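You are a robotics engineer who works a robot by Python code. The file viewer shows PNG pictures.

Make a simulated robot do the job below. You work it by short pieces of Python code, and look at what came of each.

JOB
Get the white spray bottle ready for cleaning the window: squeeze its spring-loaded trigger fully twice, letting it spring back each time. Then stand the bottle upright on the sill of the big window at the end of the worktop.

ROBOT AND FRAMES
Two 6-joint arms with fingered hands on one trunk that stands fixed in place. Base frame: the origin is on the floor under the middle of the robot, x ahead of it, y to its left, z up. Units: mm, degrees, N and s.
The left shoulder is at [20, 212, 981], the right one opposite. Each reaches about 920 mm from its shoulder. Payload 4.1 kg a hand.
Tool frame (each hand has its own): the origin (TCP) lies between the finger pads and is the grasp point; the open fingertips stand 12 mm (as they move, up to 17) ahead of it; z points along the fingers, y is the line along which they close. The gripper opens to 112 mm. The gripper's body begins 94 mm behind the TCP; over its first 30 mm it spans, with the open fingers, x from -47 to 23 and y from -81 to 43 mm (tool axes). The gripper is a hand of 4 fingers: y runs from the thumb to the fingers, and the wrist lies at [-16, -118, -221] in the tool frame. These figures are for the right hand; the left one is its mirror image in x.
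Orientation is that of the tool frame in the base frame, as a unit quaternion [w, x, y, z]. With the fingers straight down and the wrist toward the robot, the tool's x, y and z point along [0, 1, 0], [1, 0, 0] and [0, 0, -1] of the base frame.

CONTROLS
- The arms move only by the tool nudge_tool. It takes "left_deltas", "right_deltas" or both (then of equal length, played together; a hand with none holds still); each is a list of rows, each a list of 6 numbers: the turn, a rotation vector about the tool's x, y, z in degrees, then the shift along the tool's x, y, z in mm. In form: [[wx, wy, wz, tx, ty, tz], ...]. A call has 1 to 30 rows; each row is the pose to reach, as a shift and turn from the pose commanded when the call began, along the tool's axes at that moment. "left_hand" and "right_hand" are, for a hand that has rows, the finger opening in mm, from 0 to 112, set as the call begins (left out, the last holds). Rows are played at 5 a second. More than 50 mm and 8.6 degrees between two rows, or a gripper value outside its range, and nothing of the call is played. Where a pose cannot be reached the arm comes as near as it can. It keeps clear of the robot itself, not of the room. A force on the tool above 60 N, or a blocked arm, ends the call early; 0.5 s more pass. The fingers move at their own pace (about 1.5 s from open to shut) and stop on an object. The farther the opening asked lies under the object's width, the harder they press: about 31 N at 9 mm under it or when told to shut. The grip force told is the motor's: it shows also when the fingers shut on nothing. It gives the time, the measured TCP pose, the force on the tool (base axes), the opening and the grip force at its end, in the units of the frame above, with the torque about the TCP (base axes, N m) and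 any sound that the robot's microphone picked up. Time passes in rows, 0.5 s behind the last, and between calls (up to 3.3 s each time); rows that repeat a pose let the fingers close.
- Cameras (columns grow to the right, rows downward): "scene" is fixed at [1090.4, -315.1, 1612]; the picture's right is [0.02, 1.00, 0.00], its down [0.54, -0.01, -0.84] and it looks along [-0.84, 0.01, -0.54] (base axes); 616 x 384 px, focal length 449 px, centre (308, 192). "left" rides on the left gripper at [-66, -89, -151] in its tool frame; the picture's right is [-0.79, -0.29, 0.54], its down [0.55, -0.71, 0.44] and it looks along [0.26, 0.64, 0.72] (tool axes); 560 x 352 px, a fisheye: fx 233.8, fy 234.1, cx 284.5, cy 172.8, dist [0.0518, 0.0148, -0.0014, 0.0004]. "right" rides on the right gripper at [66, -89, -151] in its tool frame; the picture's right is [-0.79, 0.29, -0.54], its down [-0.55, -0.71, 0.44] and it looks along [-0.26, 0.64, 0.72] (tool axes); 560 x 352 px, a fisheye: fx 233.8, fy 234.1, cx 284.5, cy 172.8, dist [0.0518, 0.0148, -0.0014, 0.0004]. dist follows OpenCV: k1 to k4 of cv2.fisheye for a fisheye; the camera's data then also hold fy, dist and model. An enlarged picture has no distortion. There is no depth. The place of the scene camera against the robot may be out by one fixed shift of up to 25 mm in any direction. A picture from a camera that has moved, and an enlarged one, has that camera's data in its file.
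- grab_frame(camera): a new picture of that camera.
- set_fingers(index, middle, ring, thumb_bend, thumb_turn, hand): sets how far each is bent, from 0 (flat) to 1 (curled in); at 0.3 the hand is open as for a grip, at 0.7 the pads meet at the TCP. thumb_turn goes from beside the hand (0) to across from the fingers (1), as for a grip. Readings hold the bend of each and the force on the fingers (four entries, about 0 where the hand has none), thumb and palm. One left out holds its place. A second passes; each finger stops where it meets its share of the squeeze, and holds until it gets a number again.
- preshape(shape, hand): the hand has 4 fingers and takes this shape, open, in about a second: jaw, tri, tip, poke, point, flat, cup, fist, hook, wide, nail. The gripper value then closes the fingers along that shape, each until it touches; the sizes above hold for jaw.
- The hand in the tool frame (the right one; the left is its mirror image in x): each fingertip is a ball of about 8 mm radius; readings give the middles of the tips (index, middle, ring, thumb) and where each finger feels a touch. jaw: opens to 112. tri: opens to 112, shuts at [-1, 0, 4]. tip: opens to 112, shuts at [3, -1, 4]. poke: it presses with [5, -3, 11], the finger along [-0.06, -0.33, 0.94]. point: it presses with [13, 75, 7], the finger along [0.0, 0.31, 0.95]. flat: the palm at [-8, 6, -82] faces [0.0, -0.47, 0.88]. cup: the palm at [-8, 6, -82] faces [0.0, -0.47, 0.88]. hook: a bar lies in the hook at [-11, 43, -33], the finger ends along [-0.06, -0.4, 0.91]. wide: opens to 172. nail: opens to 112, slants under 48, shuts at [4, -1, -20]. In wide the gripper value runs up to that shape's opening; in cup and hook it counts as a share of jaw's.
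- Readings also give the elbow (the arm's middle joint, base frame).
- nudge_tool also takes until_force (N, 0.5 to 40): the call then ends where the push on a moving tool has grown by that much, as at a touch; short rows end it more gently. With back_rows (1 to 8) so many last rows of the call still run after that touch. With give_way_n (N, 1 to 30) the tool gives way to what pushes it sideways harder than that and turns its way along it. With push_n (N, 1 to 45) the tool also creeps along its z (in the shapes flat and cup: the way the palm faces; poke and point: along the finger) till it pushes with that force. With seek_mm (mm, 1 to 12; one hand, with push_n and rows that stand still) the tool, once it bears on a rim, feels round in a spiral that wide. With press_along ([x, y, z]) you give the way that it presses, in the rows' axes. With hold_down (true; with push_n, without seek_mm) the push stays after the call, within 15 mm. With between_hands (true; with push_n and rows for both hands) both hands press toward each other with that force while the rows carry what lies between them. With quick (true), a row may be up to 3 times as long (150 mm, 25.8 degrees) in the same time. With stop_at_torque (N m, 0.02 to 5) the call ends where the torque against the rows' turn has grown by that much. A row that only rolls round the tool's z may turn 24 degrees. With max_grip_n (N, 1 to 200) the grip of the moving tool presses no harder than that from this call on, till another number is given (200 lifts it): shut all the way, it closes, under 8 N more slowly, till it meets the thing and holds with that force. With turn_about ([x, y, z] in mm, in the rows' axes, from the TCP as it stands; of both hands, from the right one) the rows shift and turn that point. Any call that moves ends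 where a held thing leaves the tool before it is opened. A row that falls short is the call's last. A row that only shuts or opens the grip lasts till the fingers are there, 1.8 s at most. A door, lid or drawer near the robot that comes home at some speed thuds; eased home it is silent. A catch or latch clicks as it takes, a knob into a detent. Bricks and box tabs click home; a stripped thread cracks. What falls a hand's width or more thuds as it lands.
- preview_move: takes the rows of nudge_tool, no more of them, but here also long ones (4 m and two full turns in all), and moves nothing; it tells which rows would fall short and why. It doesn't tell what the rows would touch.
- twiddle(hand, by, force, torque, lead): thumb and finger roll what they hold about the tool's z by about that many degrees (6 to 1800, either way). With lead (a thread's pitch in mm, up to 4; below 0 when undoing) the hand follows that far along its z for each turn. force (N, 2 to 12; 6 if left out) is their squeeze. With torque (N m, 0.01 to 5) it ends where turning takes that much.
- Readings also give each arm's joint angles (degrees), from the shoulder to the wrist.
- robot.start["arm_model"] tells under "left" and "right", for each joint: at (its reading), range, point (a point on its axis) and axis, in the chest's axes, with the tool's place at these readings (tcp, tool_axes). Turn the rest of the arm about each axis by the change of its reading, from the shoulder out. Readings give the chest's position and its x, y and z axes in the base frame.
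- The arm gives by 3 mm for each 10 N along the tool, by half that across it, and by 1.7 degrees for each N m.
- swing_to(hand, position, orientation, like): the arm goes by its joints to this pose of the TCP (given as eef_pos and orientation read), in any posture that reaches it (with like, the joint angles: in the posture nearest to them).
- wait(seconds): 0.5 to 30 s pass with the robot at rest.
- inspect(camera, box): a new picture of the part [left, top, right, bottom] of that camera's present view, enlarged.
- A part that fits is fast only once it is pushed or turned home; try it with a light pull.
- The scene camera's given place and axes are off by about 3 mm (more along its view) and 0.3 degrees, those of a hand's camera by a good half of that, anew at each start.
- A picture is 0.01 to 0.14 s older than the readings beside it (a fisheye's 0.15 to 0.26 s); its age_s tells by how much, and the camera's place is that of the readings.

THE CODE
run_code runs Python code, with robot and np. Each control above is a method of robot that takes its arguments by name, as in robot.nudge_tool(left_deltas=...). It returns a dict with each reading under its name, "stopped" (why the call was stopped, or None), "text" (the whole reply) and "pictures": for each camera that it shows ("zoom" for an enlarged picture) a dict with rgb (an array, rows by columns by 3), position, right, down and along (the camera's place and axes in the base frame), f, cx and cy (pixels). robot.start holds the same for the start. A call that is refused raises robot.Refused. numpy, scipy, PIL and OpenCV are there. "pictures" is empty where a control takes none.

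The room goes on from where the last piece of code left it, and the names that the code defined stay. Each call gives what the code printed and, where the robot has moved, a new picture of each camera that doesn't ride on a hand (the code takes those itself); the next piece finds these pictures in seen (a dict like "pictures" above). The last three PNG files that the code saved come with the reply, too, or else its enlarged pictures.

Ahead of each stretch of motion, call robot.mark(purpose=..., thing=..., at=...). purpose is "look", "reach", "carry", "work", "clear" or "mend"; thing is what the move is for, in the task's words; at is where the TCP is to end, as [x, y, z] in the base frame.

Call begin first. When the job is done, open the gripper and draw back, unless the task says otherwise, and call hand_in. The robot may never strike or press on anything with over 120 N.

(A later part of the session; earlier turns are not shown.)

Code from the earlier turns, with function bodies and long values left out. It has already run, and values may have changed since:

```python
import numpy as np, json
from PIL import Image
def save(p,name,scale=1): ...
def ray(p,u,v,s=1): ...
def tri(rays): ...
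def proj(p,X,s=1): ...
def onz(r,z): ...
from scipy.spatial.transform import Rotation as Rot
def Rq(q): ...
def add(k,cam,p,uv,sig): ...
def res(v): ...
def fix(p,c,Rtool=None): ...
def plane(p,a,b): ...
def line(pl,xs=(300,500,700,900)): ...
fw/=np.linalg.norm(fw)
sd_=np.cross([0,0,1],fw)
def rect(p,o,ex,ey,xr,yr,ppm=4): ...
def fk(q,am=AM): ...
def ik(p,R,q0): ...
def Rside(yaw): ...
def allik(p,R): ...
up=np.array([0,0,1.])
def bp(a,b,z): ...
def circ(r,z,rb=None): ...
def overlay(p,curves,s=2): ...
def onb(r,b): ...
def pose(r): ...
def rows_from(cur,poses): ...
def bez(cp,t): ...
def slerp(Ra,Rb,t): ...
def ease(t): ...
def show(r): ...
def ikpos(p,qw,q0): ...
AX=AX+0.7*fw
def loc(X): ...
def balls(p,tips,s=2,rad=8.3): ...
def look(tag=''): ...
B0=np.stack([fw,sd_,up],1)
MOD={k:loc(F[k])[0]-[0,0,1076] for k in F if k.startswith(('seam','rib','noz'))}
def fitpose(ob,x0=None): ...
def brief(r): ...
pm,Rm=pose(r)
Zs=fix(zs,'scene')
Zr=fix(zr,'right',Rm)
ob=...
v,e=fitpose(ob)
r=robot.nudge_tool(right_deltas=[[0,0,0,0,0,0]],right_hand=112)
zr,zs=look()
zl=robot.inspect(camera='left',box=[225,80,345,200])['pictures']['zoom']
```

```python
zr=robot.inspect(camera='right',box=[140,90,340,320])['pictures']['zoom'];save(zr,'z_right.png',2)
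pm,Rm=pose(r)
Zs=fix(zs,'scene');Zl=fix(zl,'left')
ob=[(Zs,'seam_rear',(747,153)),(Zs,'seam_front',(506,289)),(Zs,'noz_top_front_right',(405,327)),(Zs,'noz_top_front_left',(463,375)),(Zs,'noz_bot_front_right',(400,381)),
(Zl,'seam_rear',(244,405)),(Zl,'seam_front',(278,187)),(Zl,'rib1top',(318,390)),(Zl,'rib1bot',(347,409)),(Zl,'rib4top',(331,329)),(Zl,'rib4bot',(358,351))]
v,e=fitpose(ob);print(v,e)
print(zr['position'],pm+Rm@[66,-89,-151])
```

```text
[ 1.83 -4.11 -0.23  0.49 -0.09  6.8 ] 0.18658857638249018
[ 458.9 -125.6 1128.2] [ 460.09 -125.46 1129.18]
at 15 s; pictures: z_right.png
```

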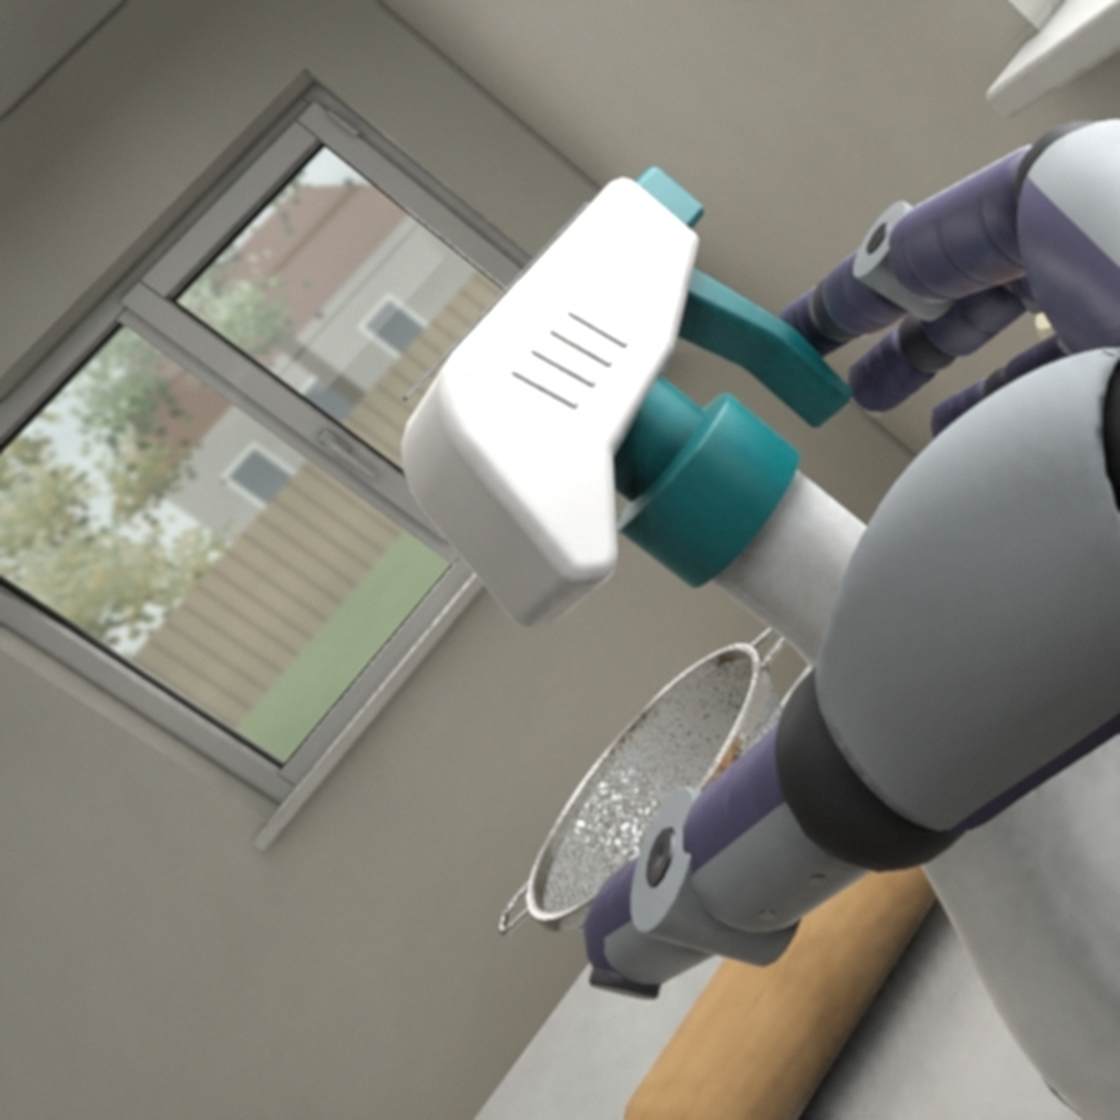

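```python
# move the bottle frame to the new place (model points stay in MOD)
def setframe(v):
    global AX,fw,sd_,B0
    AX=AX+B0@np.array([v[0],v[1],0]);Rz=Rot.from_rotvec([0,0,np.radians(v[5])]).as_matrix()
    fw=Rz@fw;sd_=Rz@sd_;B0=np.stack([fw,sd_,up],1)
setframe(v)
yaw=np.degrees(np.arctan2(fw[1],fw[0]));print(AX,yaw)
Zr=fix(zr,'right',Rm)
for k,uv in {'rib1top':(515,374),'rib1bot':(576,407),'rib4top':(571,315),'rib4bot':(625,346)}.items():
    X=AX+B0@(MOD[k]+[0,0,1076]);o,d=ray(Zr,*uv,2);off=(np.eye(3)-np.outer(d,d))@(X-o);print(k,B0.T@off)
Rp=Rside(yaw)@Rot.from_rotvec([0,0,np.radians(15)]).as_matrix()
Gp=bp(2.5,-4.5,1112.5)
pc=np.array([638.4,-137.3,1075.7])   # mean of the readings at this commanded pose
N=6
path=[(pc+(Gp-pc)*ease(i/N),slerp(Rm,Rp,ease(i/N))) for i in range(1,N+1)]
for p,R in path: print(loc(np.array([[12,63,4],[-11,64,4],[-34,64,0],[0,-65,2],[0,-55,-24]])@R.T+p).round().tolist())
rows=rows_from((pc,Rm),path)
pv=robot.preview_move(right_deltas=rows)['text'];print(pv)
```

```text
[ 635.35 -142.66    0.  ] -54.68962208448129
rib1top [ 0.58 -0.6   1.79]
rib1bot [ 0.48 -0.37  1.54]
rib4top [ 0.59 -0.73  2.45]
rib4bot [ 0.39 -0.36  1.57]
[[59.0, 2.0, 1096.0], [63.0, 2.0, 1074.0], [64.0, -2.0, 1051.0], [-66.0, 14.0, 1072.0], [-59.0, -13.0, 1073.0]]
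[[62.0, 1.0, 1099.0], [63.0, 1.0, 1076.0], [63.0, -3.0, 1053.0], [-66.0, 11.0, 1084.0], [-58.0, -16.0, 1084.0]]
[[64.0, 1.0, 1102.0], [63.0, 1.0, 1079.0], [61.0, -3.0, 1056.0], [-65.0, 6.0, 1099.0], [-56.0, -20.0, 1098.0]]
[[65.0, 0.0, 1105.0], [63.0, 0.0, 1082.0], [59.0, -4.0, 1059.0], [-63.0, 2.0, 1113.0], [-54.0, -24.0, 1112.0]]
[[66.0, -0.0, 1107.0], [62.0, -0.0, 1084.0], [57.0, -4.0, 1062.0], [-61.0, -1.0, 1125.0], [-52.0, -27.0, 1123.0]]
[[66.0, -1.0, 1108.0], [61.0, -0.0, 1085.0], [56.0, -4.0, 1063.0], [-60.0, -3.0, 1129.0], [-51.0, -28.0, 1127.0]]
every row is in reach
right fingertips at the last pose, as now bent (base frame): [[673.0, -198.0, 1107.0], [672.0, -193.0, 1085.0], [664.0, -191.0, 1062.0], [599.0, -96.0, 1128.0]]
at 18 s; pictures: scene
```

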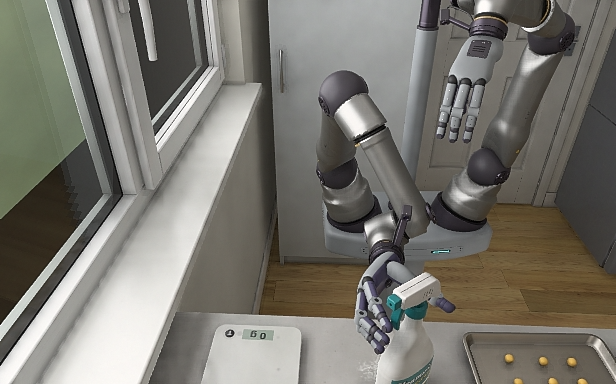

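```python
robot.mark(purpose="reach",thing="spring-loaded trigger of the white spray bottle",at=[float(x) for x in Gp.round(1)])
r=robot.nudge_tool(right_deltas=rows);brief(r)
pm,Rm=pose(r);print(loc(pm),loc(np.array(r['right_fingertips'])@Rm.T+pm))
zr,zs=look()
zl=robot.inspect(camera='left',box=[225,80,345,200])['pictures']['zoom'];save(zl,'z_left.png',2)
```

```text
stopped None t 19.3
right_eef_pos: [632.2, -147.8, 1110.7]
right_orientation: [-0.303, 0.696, 0.126, 0.639]
right_ft_force: [-0.2, -0.8, -0.8]
right_ft_torque: [0.03, -0.06, -0.01]
right_gripper_width: 105.0
right_grasp_force: 0.0
right_shape: jaw
right_bend: [0.31, 0.3, 0.3, 0.34, 0.97]
right_finger forces: [0.0, 0.0, 0.0, 0.0, 0.0, 0.0]
right_fingertips: [[12.0, 63.1, 2.5], [-11.3, 63.9, 4.4], [-33.7, 64.5, -0.3], [-0.2, -64.2, 2.5]]
right_joint angles: [-20.4, 22.5, 0.0, 114.2, 35.7, -43.6, 58.1]
right_elbow: [183.5, -265.6, 1311.2]
right joints allow a turn about the tool's z of: [20.0, -290.0]
[[   2.37   -5.55 1110.7 ]] [[  66.41   -2.69 1105.84]
 [  61.1    -0.82 1083.14]
 [  55.86   -5.56 1061.35]
 [ -59.67   -3.39 1127.24]]
at 21 s; pictures: scene, z_right.png, z_scene.png, z_left.png
```

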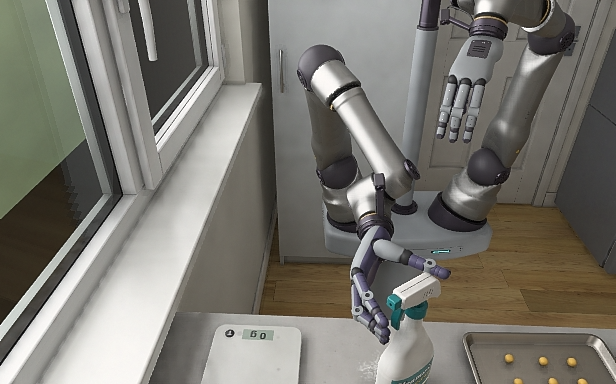

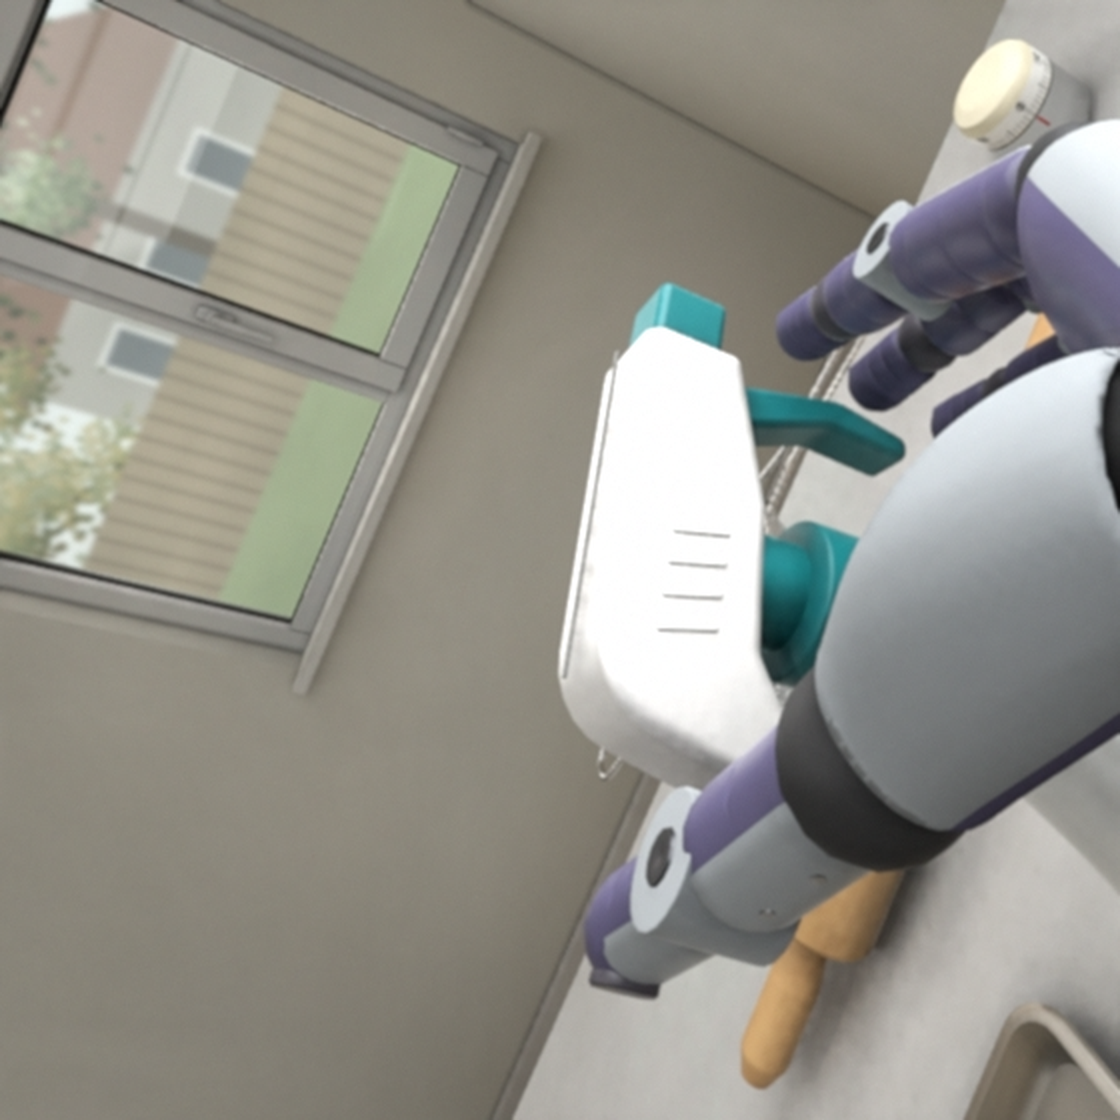

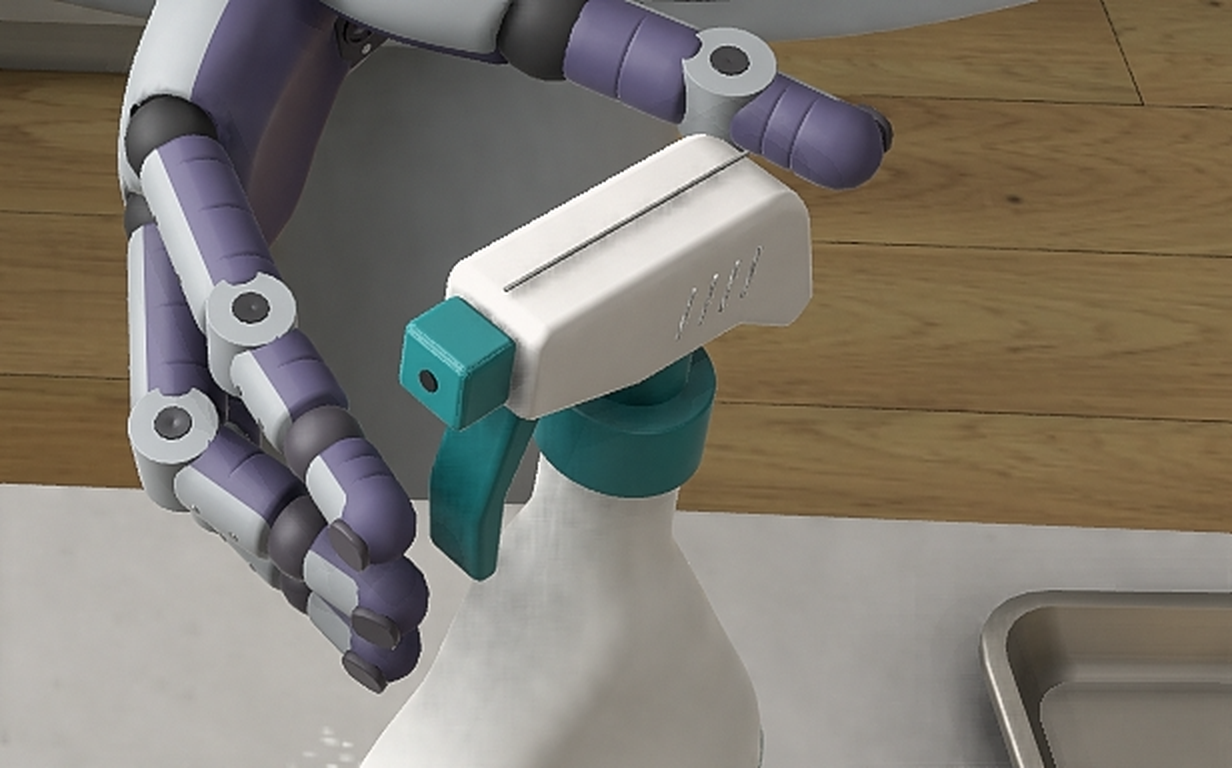

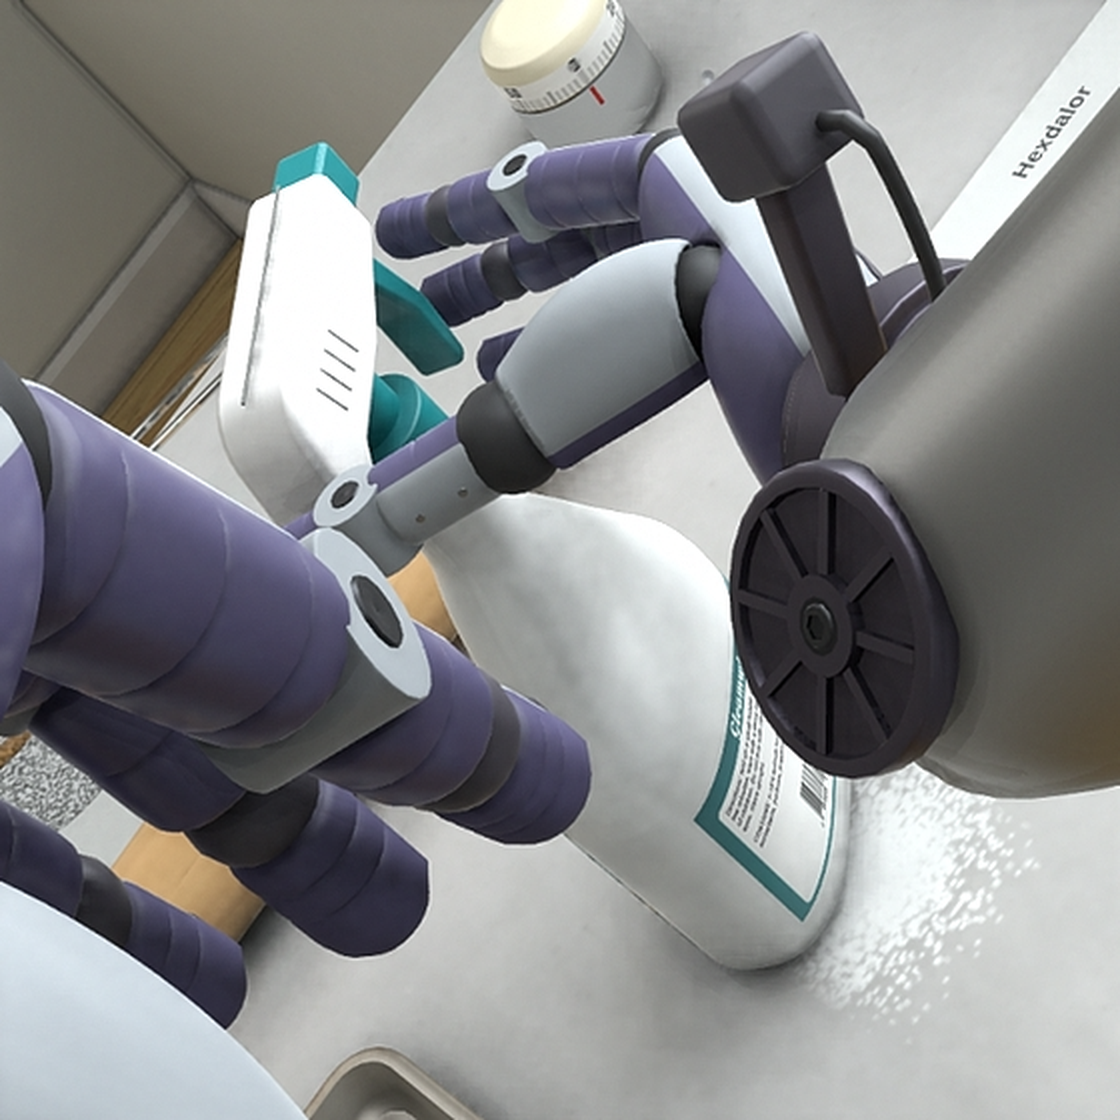

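```python
Zs=fix(zs,'scene');Zl=fix(zl,'left');Zr=fix(zr,'right',Rm)
for nm,s_,l_ in [('index',(374,519),(404,228)),('middle',(387,596),(448,297))]:
    x,e=tri([ray(Zs,*s_,2),ray(Zl,*l_,2)]);print(nm,loc(x),e)
tips=np.array(r['right_fingertips'])@Rm.T+pm
print(proj(Zs,tips,2),proj(Zl,tips,2))
for k,uv in {'rib1top':(659,630),'rib1bot':(718,631),'rib4top':(676,531),'rib4bot':(729,536)}.items():
    X=AX+B0@(MOD[k]+[0,0,1076]);o,d=ray(Zr,*uv,2);off=(np.eye(3)-np.outer(d,d))@(X-o);print(k,B0.T@off)
Zr_rest=zr;Zs_rest=zs
```

```text
index [[  64.76   -2.42 1108.59]] [0.2, 0.2]
middle [[  60.17   -1.13 1085.81]] [0.4, 0.4]
[[364.13 532.22]
 [381.1  608.42]
 [372.94 655.44]
 [835.4  155.53]] [[411.13 230.49]
 [451.95 302.18]
 [508.31 360.64]
 [289.99 571.23]]
rib1top [1.03 0.09 1.06]
rib1bot [1.02 0.16 1.08]
rib4top [0.95 0.24 1.64]
rib4bot [0.99 0.06 1.11]
at 21 s; pictures: none, as the robot has not moved
```

```python
robot.mark(purpose="work",thing="spring-loaded trigger of the white spray bottle",at=[float(x) for x in Gp.round(1)])
r=robot.nudge_tool(right_deltas=[[0,0,0,0,0,0]]*7,right_hand=46);brief(r)
zr,zs=look()
zl=robot.inspect(camera='left',box=[225,80,345,200])['pictures']['zoom'];save(zl,'z_left.png',2)
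```

```text
stopped None t 23.6
right_eef_pos: [632.0, -147.8, 1110.4]
right_orientation: [-0.305, 0.697, 0.122, 0.638]
right_ft_force: [-0.5, 0.4, -0.8]
right_mean force: [-0.16, 0.55, 0.23]
right_ft_torque: [0.31, 0.23, -0.05]
right_gripper_width: 63.5
right_grasp_force: 31.1
right_shape: jaw
right_bend: [0.42, 0.42, 0.47, 0.54, 0.99]
right_finger forces: [20.8, 8.4, 0.1, 0.0, 29.6, 0.0]
right_fingertips: [[10.0, 45.7, 4.0], [-10.6, 47.4, 4.2], [-32.7, 41.0, 0.0], [0.6, -38.9, 2.7]]
right_touch: [[9.5, 41.9, 4.0], [-9.8, 42.2, 3.9], -, [1.0, -34.3, 3.0]]
right_joint angles: [-20.4, 22.4, 0.0, 114.1, 36.1, -43.1, 58.1]
right_elbow: [185.0, -267.3, 1310.4]
right joints allow a turn about the tool's z of: [20.0, -290.0]
['heard: click']
at 24 s; pictures: scene, z_right.png, z_scene.png, z_left.png
```

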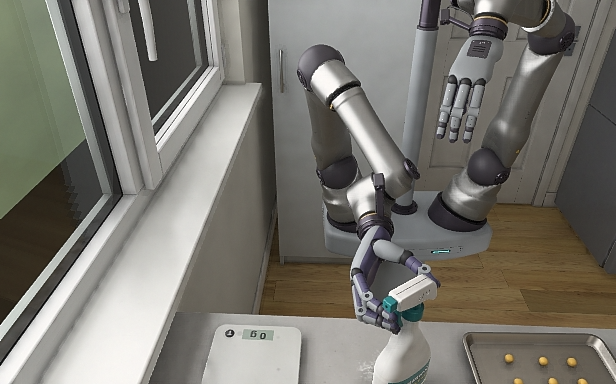

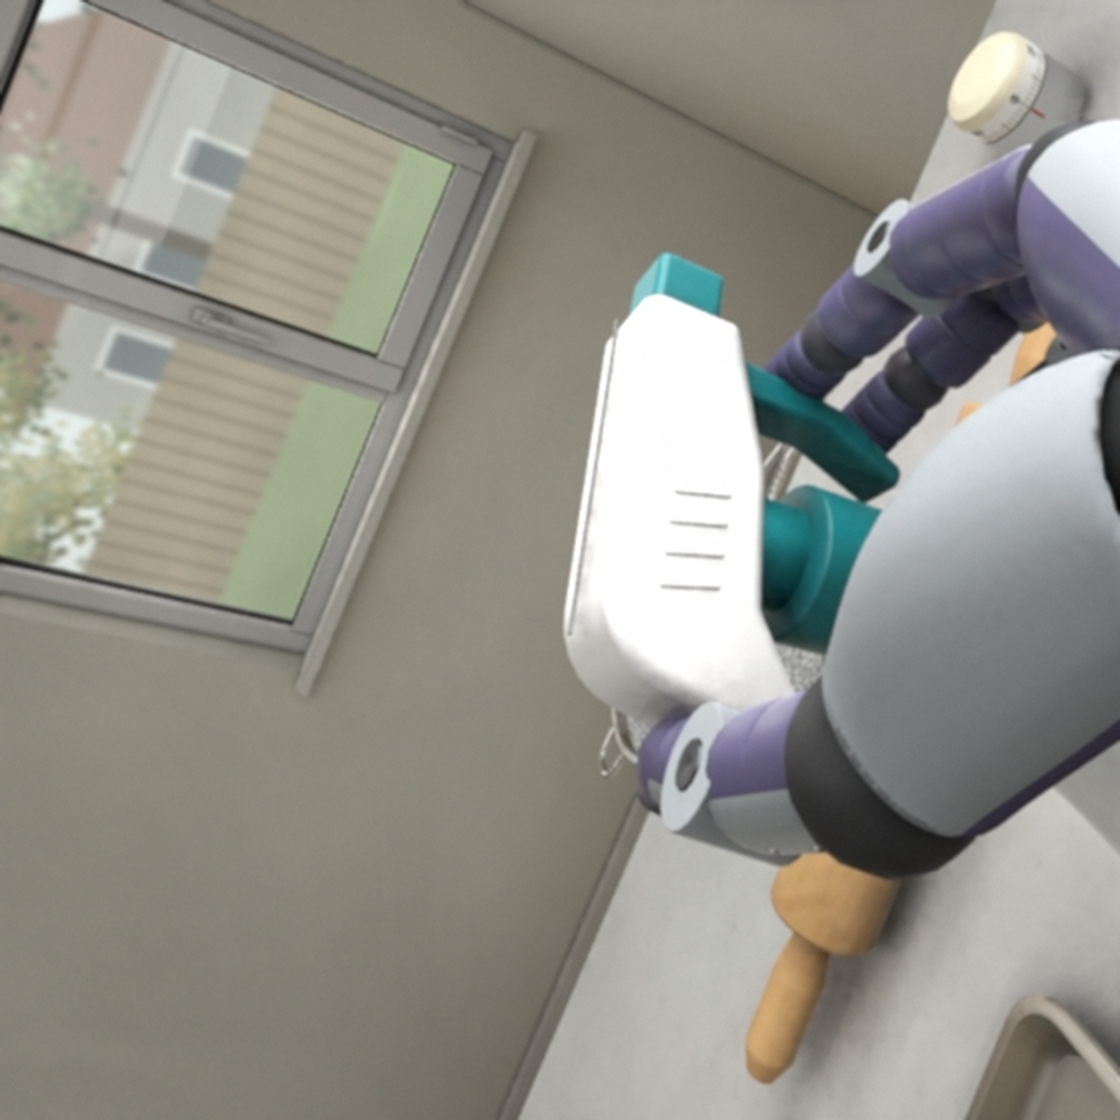

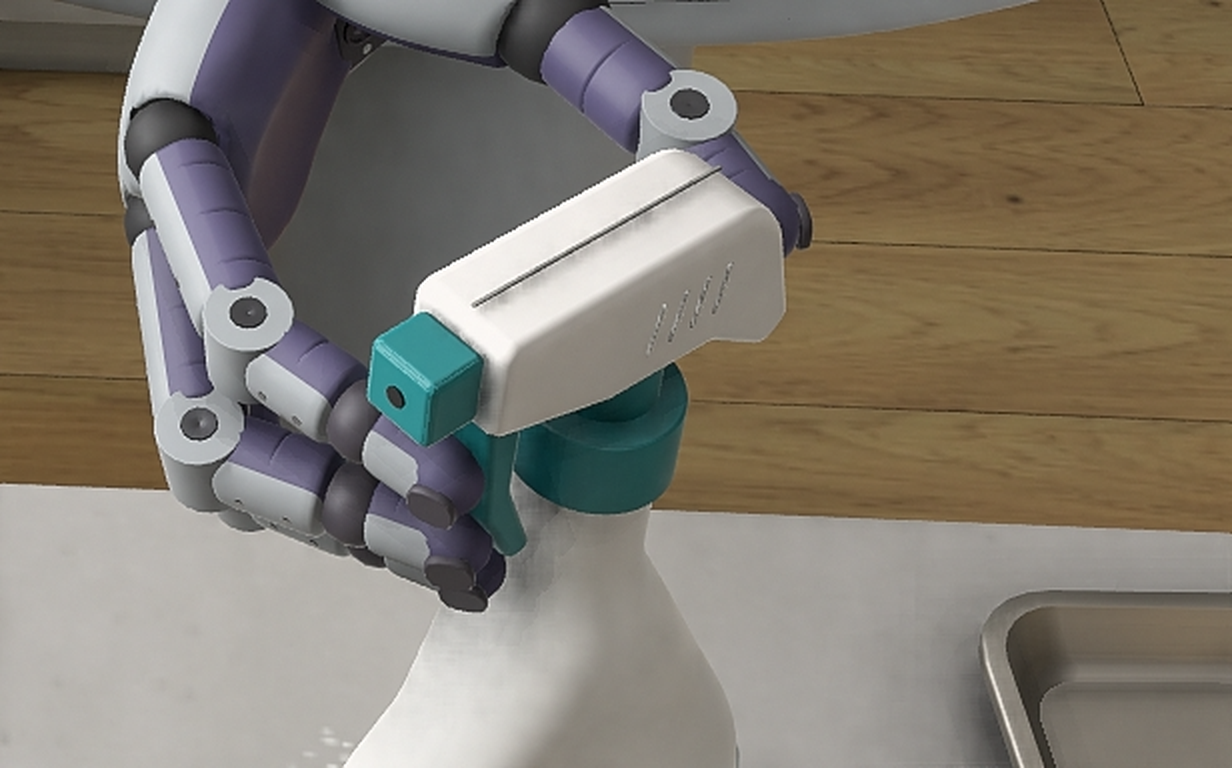

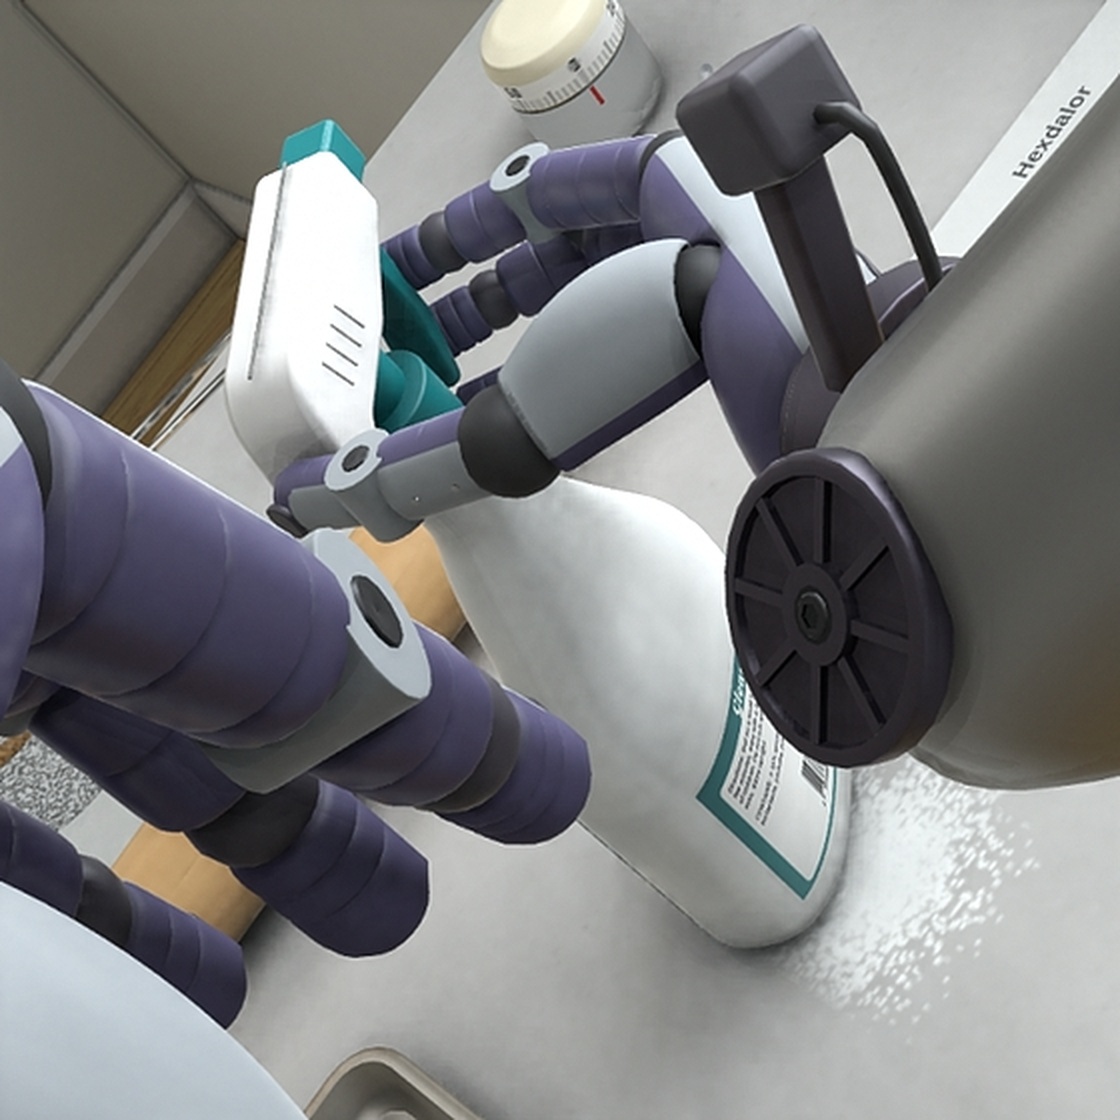

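```python
pm,Rm=pose(r)
Zs=fix(zs,'scene');Zl=fix(zl,'left');Zr=fix(zr,'right',Rm)
ob=[(Zs,'seam_rear',(720,168)),(Zs,'seam_front',(474,305)),(Zs,'noz_top_front_right',(372,344)),(Zs,'noz_top_front_left',(430,391)),(Zs,'noz_bot_front_right',(367,397)),
(Zl,'seam_rear',(250,378)),(Zl,'seam_front',(285,165)),(Zl,'rib1top',(324,365)),(Zl,'rib1bot',(353,384)),(Zl,'rib4top',(337,306)),(Zl,'rib4bot',(363,327))]
v,e=fitpose(ob);print(v,e)
def headrect(p,v,b,xr=(-10,70),yr=(1060,1155),ppm=7):
    Rb=B0@Rot.from_rotvec(np.radians(v[3:])).as_matrix();o=AX+B0@(v[:3]+[0,0,1076])
    return rect(p,o+b*Rb[:,1]-1076*Rb[:,2],Rb[:,0],Rb[:,2],xr,yr,ppm)
zr2=robot.inspect(camera='right',box=[240,120,340,240])['pictures']['zoom']
zs2=robot.inspect(camera='scene',box=[380,275,440,340])['pictures']['zoom'];save(zs2,'z_scene2.png',2)
Image.fromarray(np.hstack([headrect(fix(Zr_rest,'right',Rm),np.zeros(6),-6),headrect(Zr,v,-6),headrect(fix(zr2,'right',Rm),v,-6)])).save('rect.png')
Image.fromarray(np.hstack([headrect(fix(Zs_rest,'scene'),np.zeros(6),6),headrect(Zs,v,6),headrect(fix(zs2,'scene'),v,6)])).save('rect2.png')
```

```text
[ 7.16 -0.5  -0.11  0.46  0.09 -0.24] 0.19805002483519107
at 24 s; pictures: z_scene2.png, rect.png, rect2.png
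```

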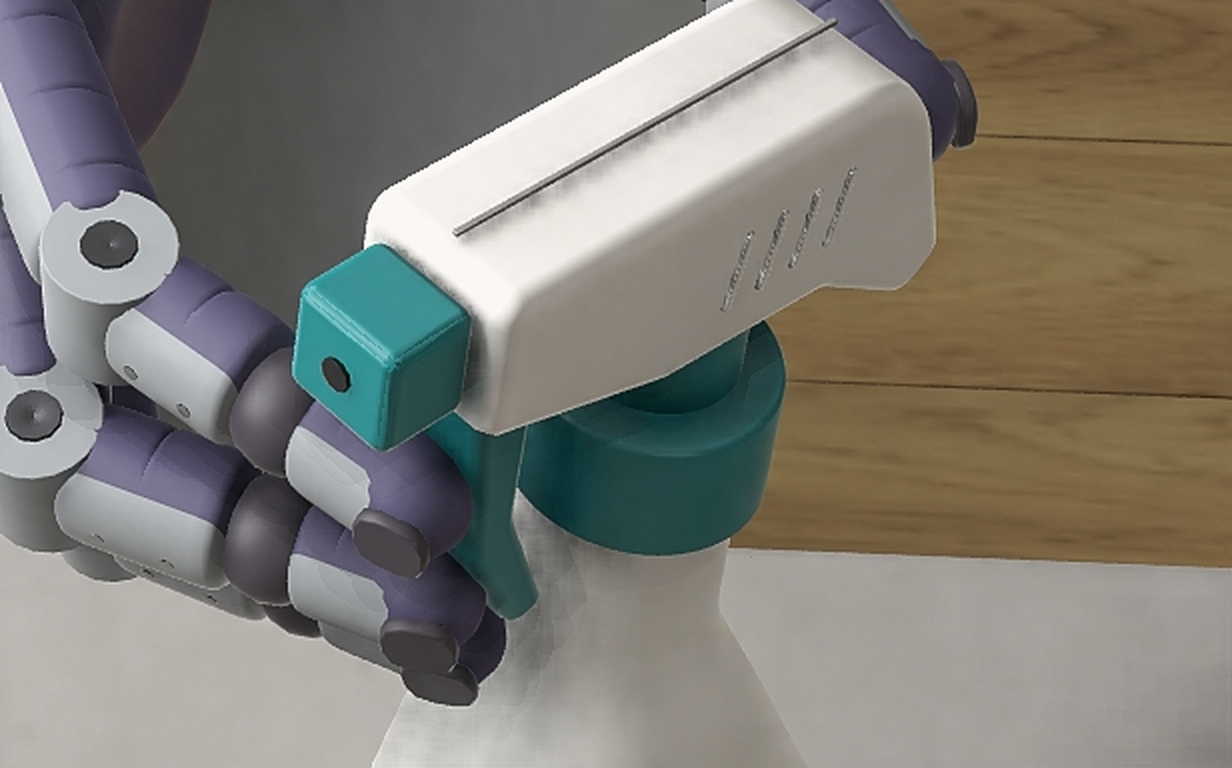

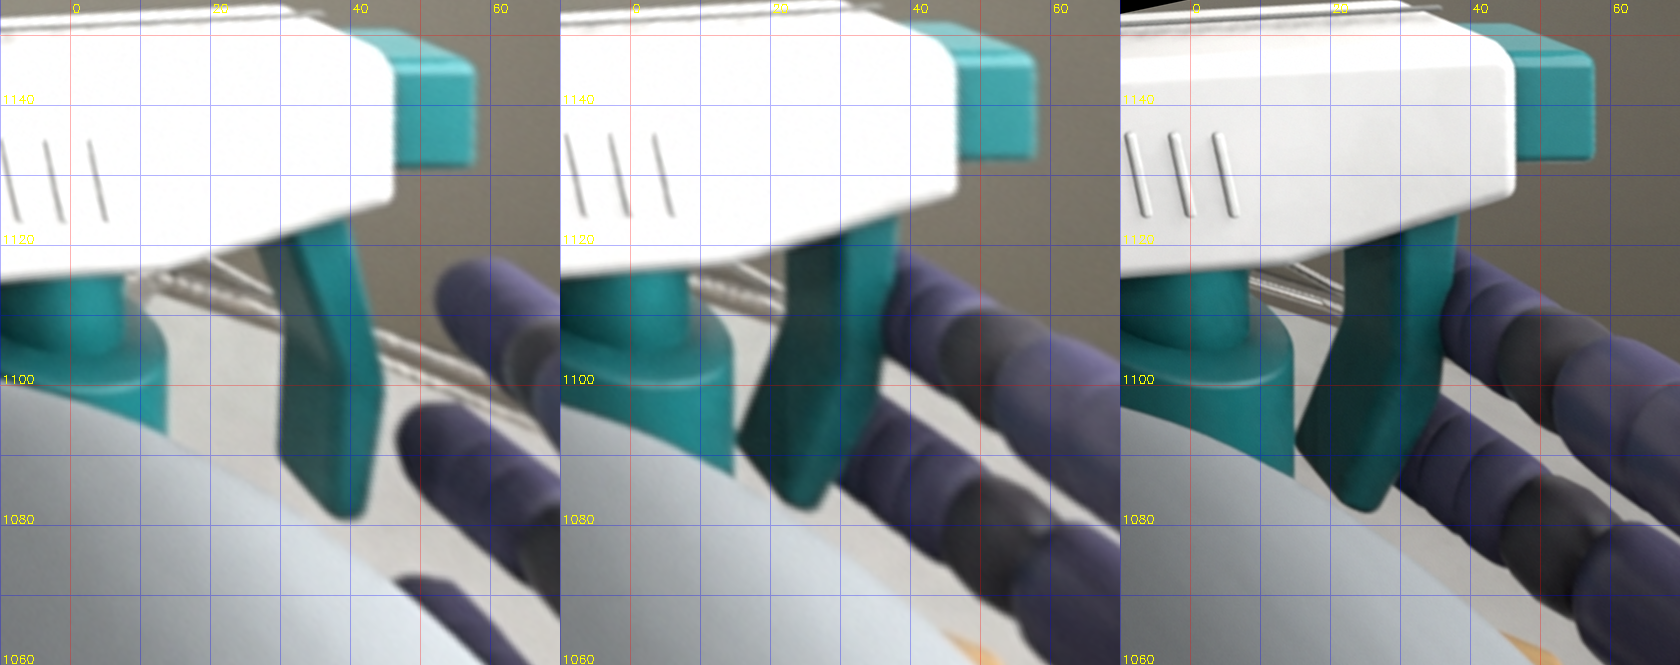

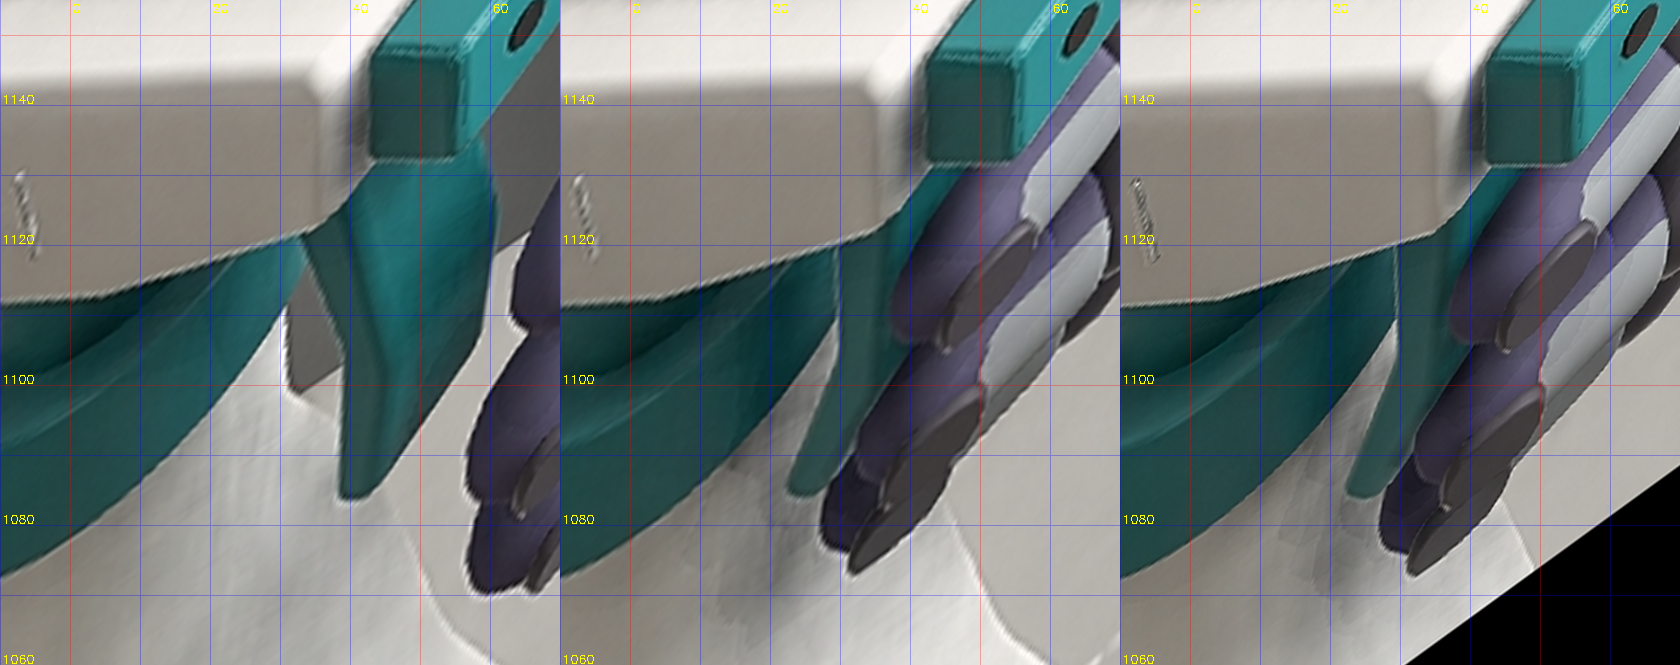

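```python
Zs_p1,v_p1,Zr_p1=zs2,v.copy(),zr2
dn=Rm.T@np.array([0,0,-2.5])
robot.mark(purpose="work",thing="spring-loaded trigger of the white spray bottle",at=[float(x) for x in (Gp+[0,0,-2.5]).round(1)])
r=robot.nudge_tool(right_deltas=[[0,0,0,0,0,0]]*4+[[0,0,0,*map(float,dn/2)],[0,0,0,*map(float,dn)]],right_hand=100);brief(r)
zr,zs=look()
zl=robot.inspect(camera='left',box=[225,80,345,200])['pictures']['zoom'];save(zl,'z_left.png',2)
```

```text
stopped None t 26.6
right_eef_pos: [631.3, -148.2, 1109.0]
right_orientation: [-0.301, 0.696, 0.126, 0.639]
right_ft_force: [0.3, -2.8, 1.1]
right_ft_torque: [-0.07, -0.04, -0.02]
right_gripper_width: 99.5
right_grasp_force: 0.1
right_shape: jaw
right_bend: [0.34, 0.35, 0.35, 0.35, 0.98]
right_finger forces: [0.1, 1.7, 0.0, 0.0, 0.0, 0.0]
right_fingertips: [[11.3, 56.7, 4.7], [-11.3, 57.3, 4.9], [-34.3, 57.4, -0.2], [0.3, -59.0, 2.6]]
right_touch: [-, [-11.9, 51.3, 5.0], -, -]
right_joint angles: [-20.2, 22.8, 0.0, 114.5, 35.1, -44.0, 58.6]
right_elbow: [188.2, -268.2, 1311.6]
right joints allow a turn about the tool's z of: [20.0, -290.0]
at 27 s; pictures: scene, z_right.png, z_scene.png, z_left.png
```

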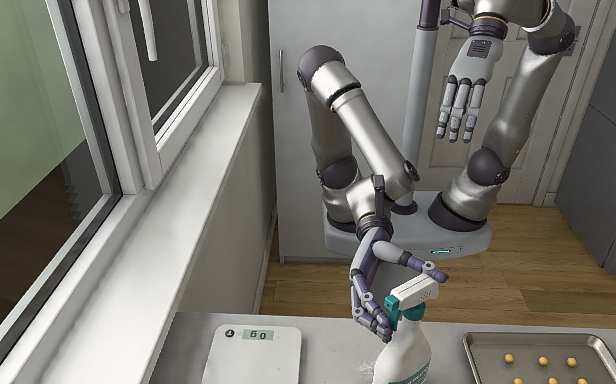

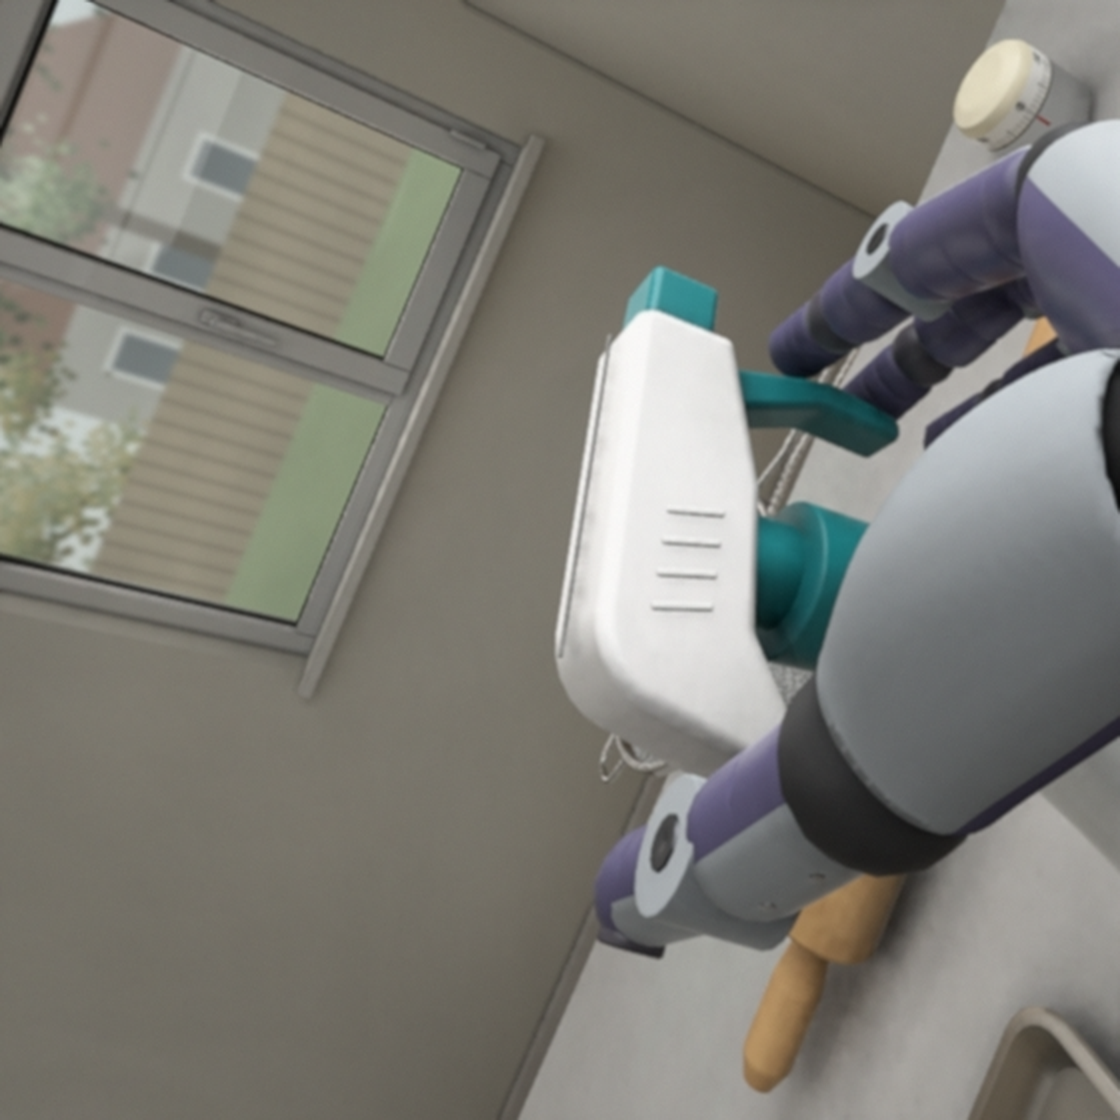

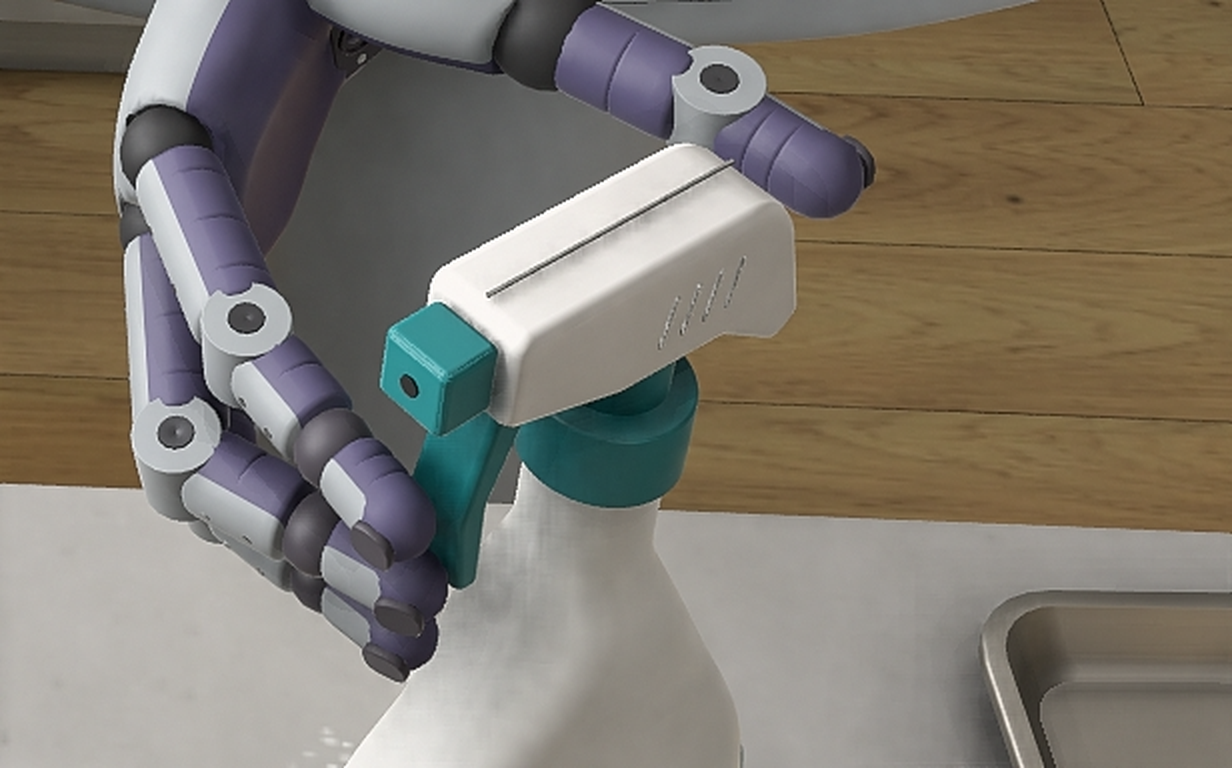

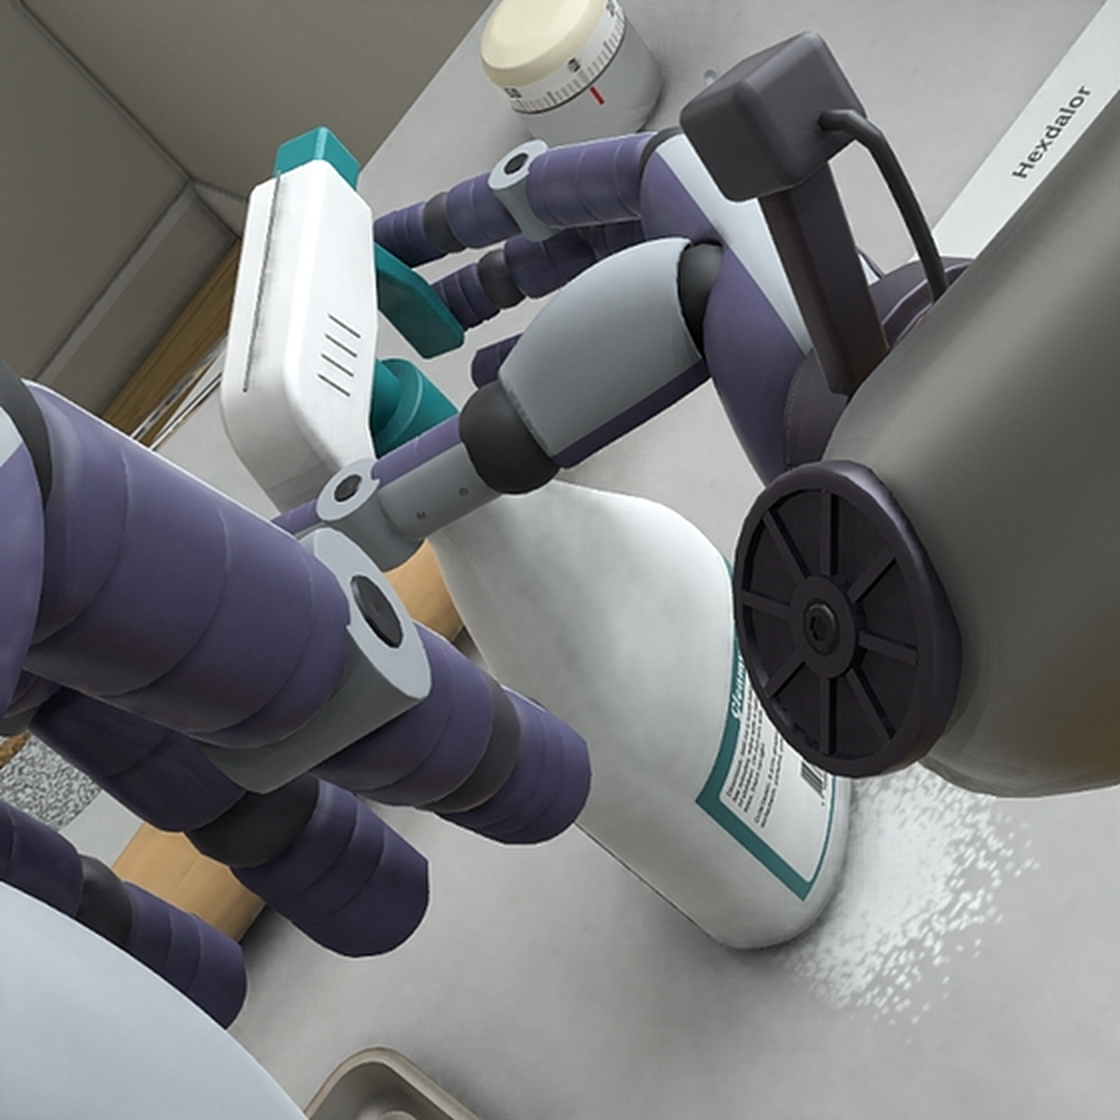

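```python
pm,Rm=pose(r)
Zs=fix(zs,'scene');Zl=fix(zl,'left');Zr=fix(zr,'right',Rm)
ob=[(Zs,'seam_rear',(732,162)),(Zs,'seam_front',(487,295)),(Zs,'noz_top_front_right',(386,333)),(Zs,'noz_top_front_left',(443,380)),(Zs,'noz_bot_front_right',(381,387)),
(Zl,'seam_rear',(245,390)),(Zl,'seam_front',(278,176)),(Zl,'rib1top',(320,375)),(Zl,'rib1bot',(348,395)),(Zl,'rib4top',(332,315)),(Zl,'rib4bot',(359,337))]
v,e=fitpose(ob);print(v,e)
Image.fromarray(np.hstack([headrect(fix(Zs_rest,'scene'),np.zeros(6),6),headrect(Zs,v,6),headrect(Zr,v,-6)])).save('rect.png')
```

```text
[ 4.55 -0.12  0.23  0.4  -0.38 -0.44] 0.25735992979280103
at 27 s; pictures: rect.png
```

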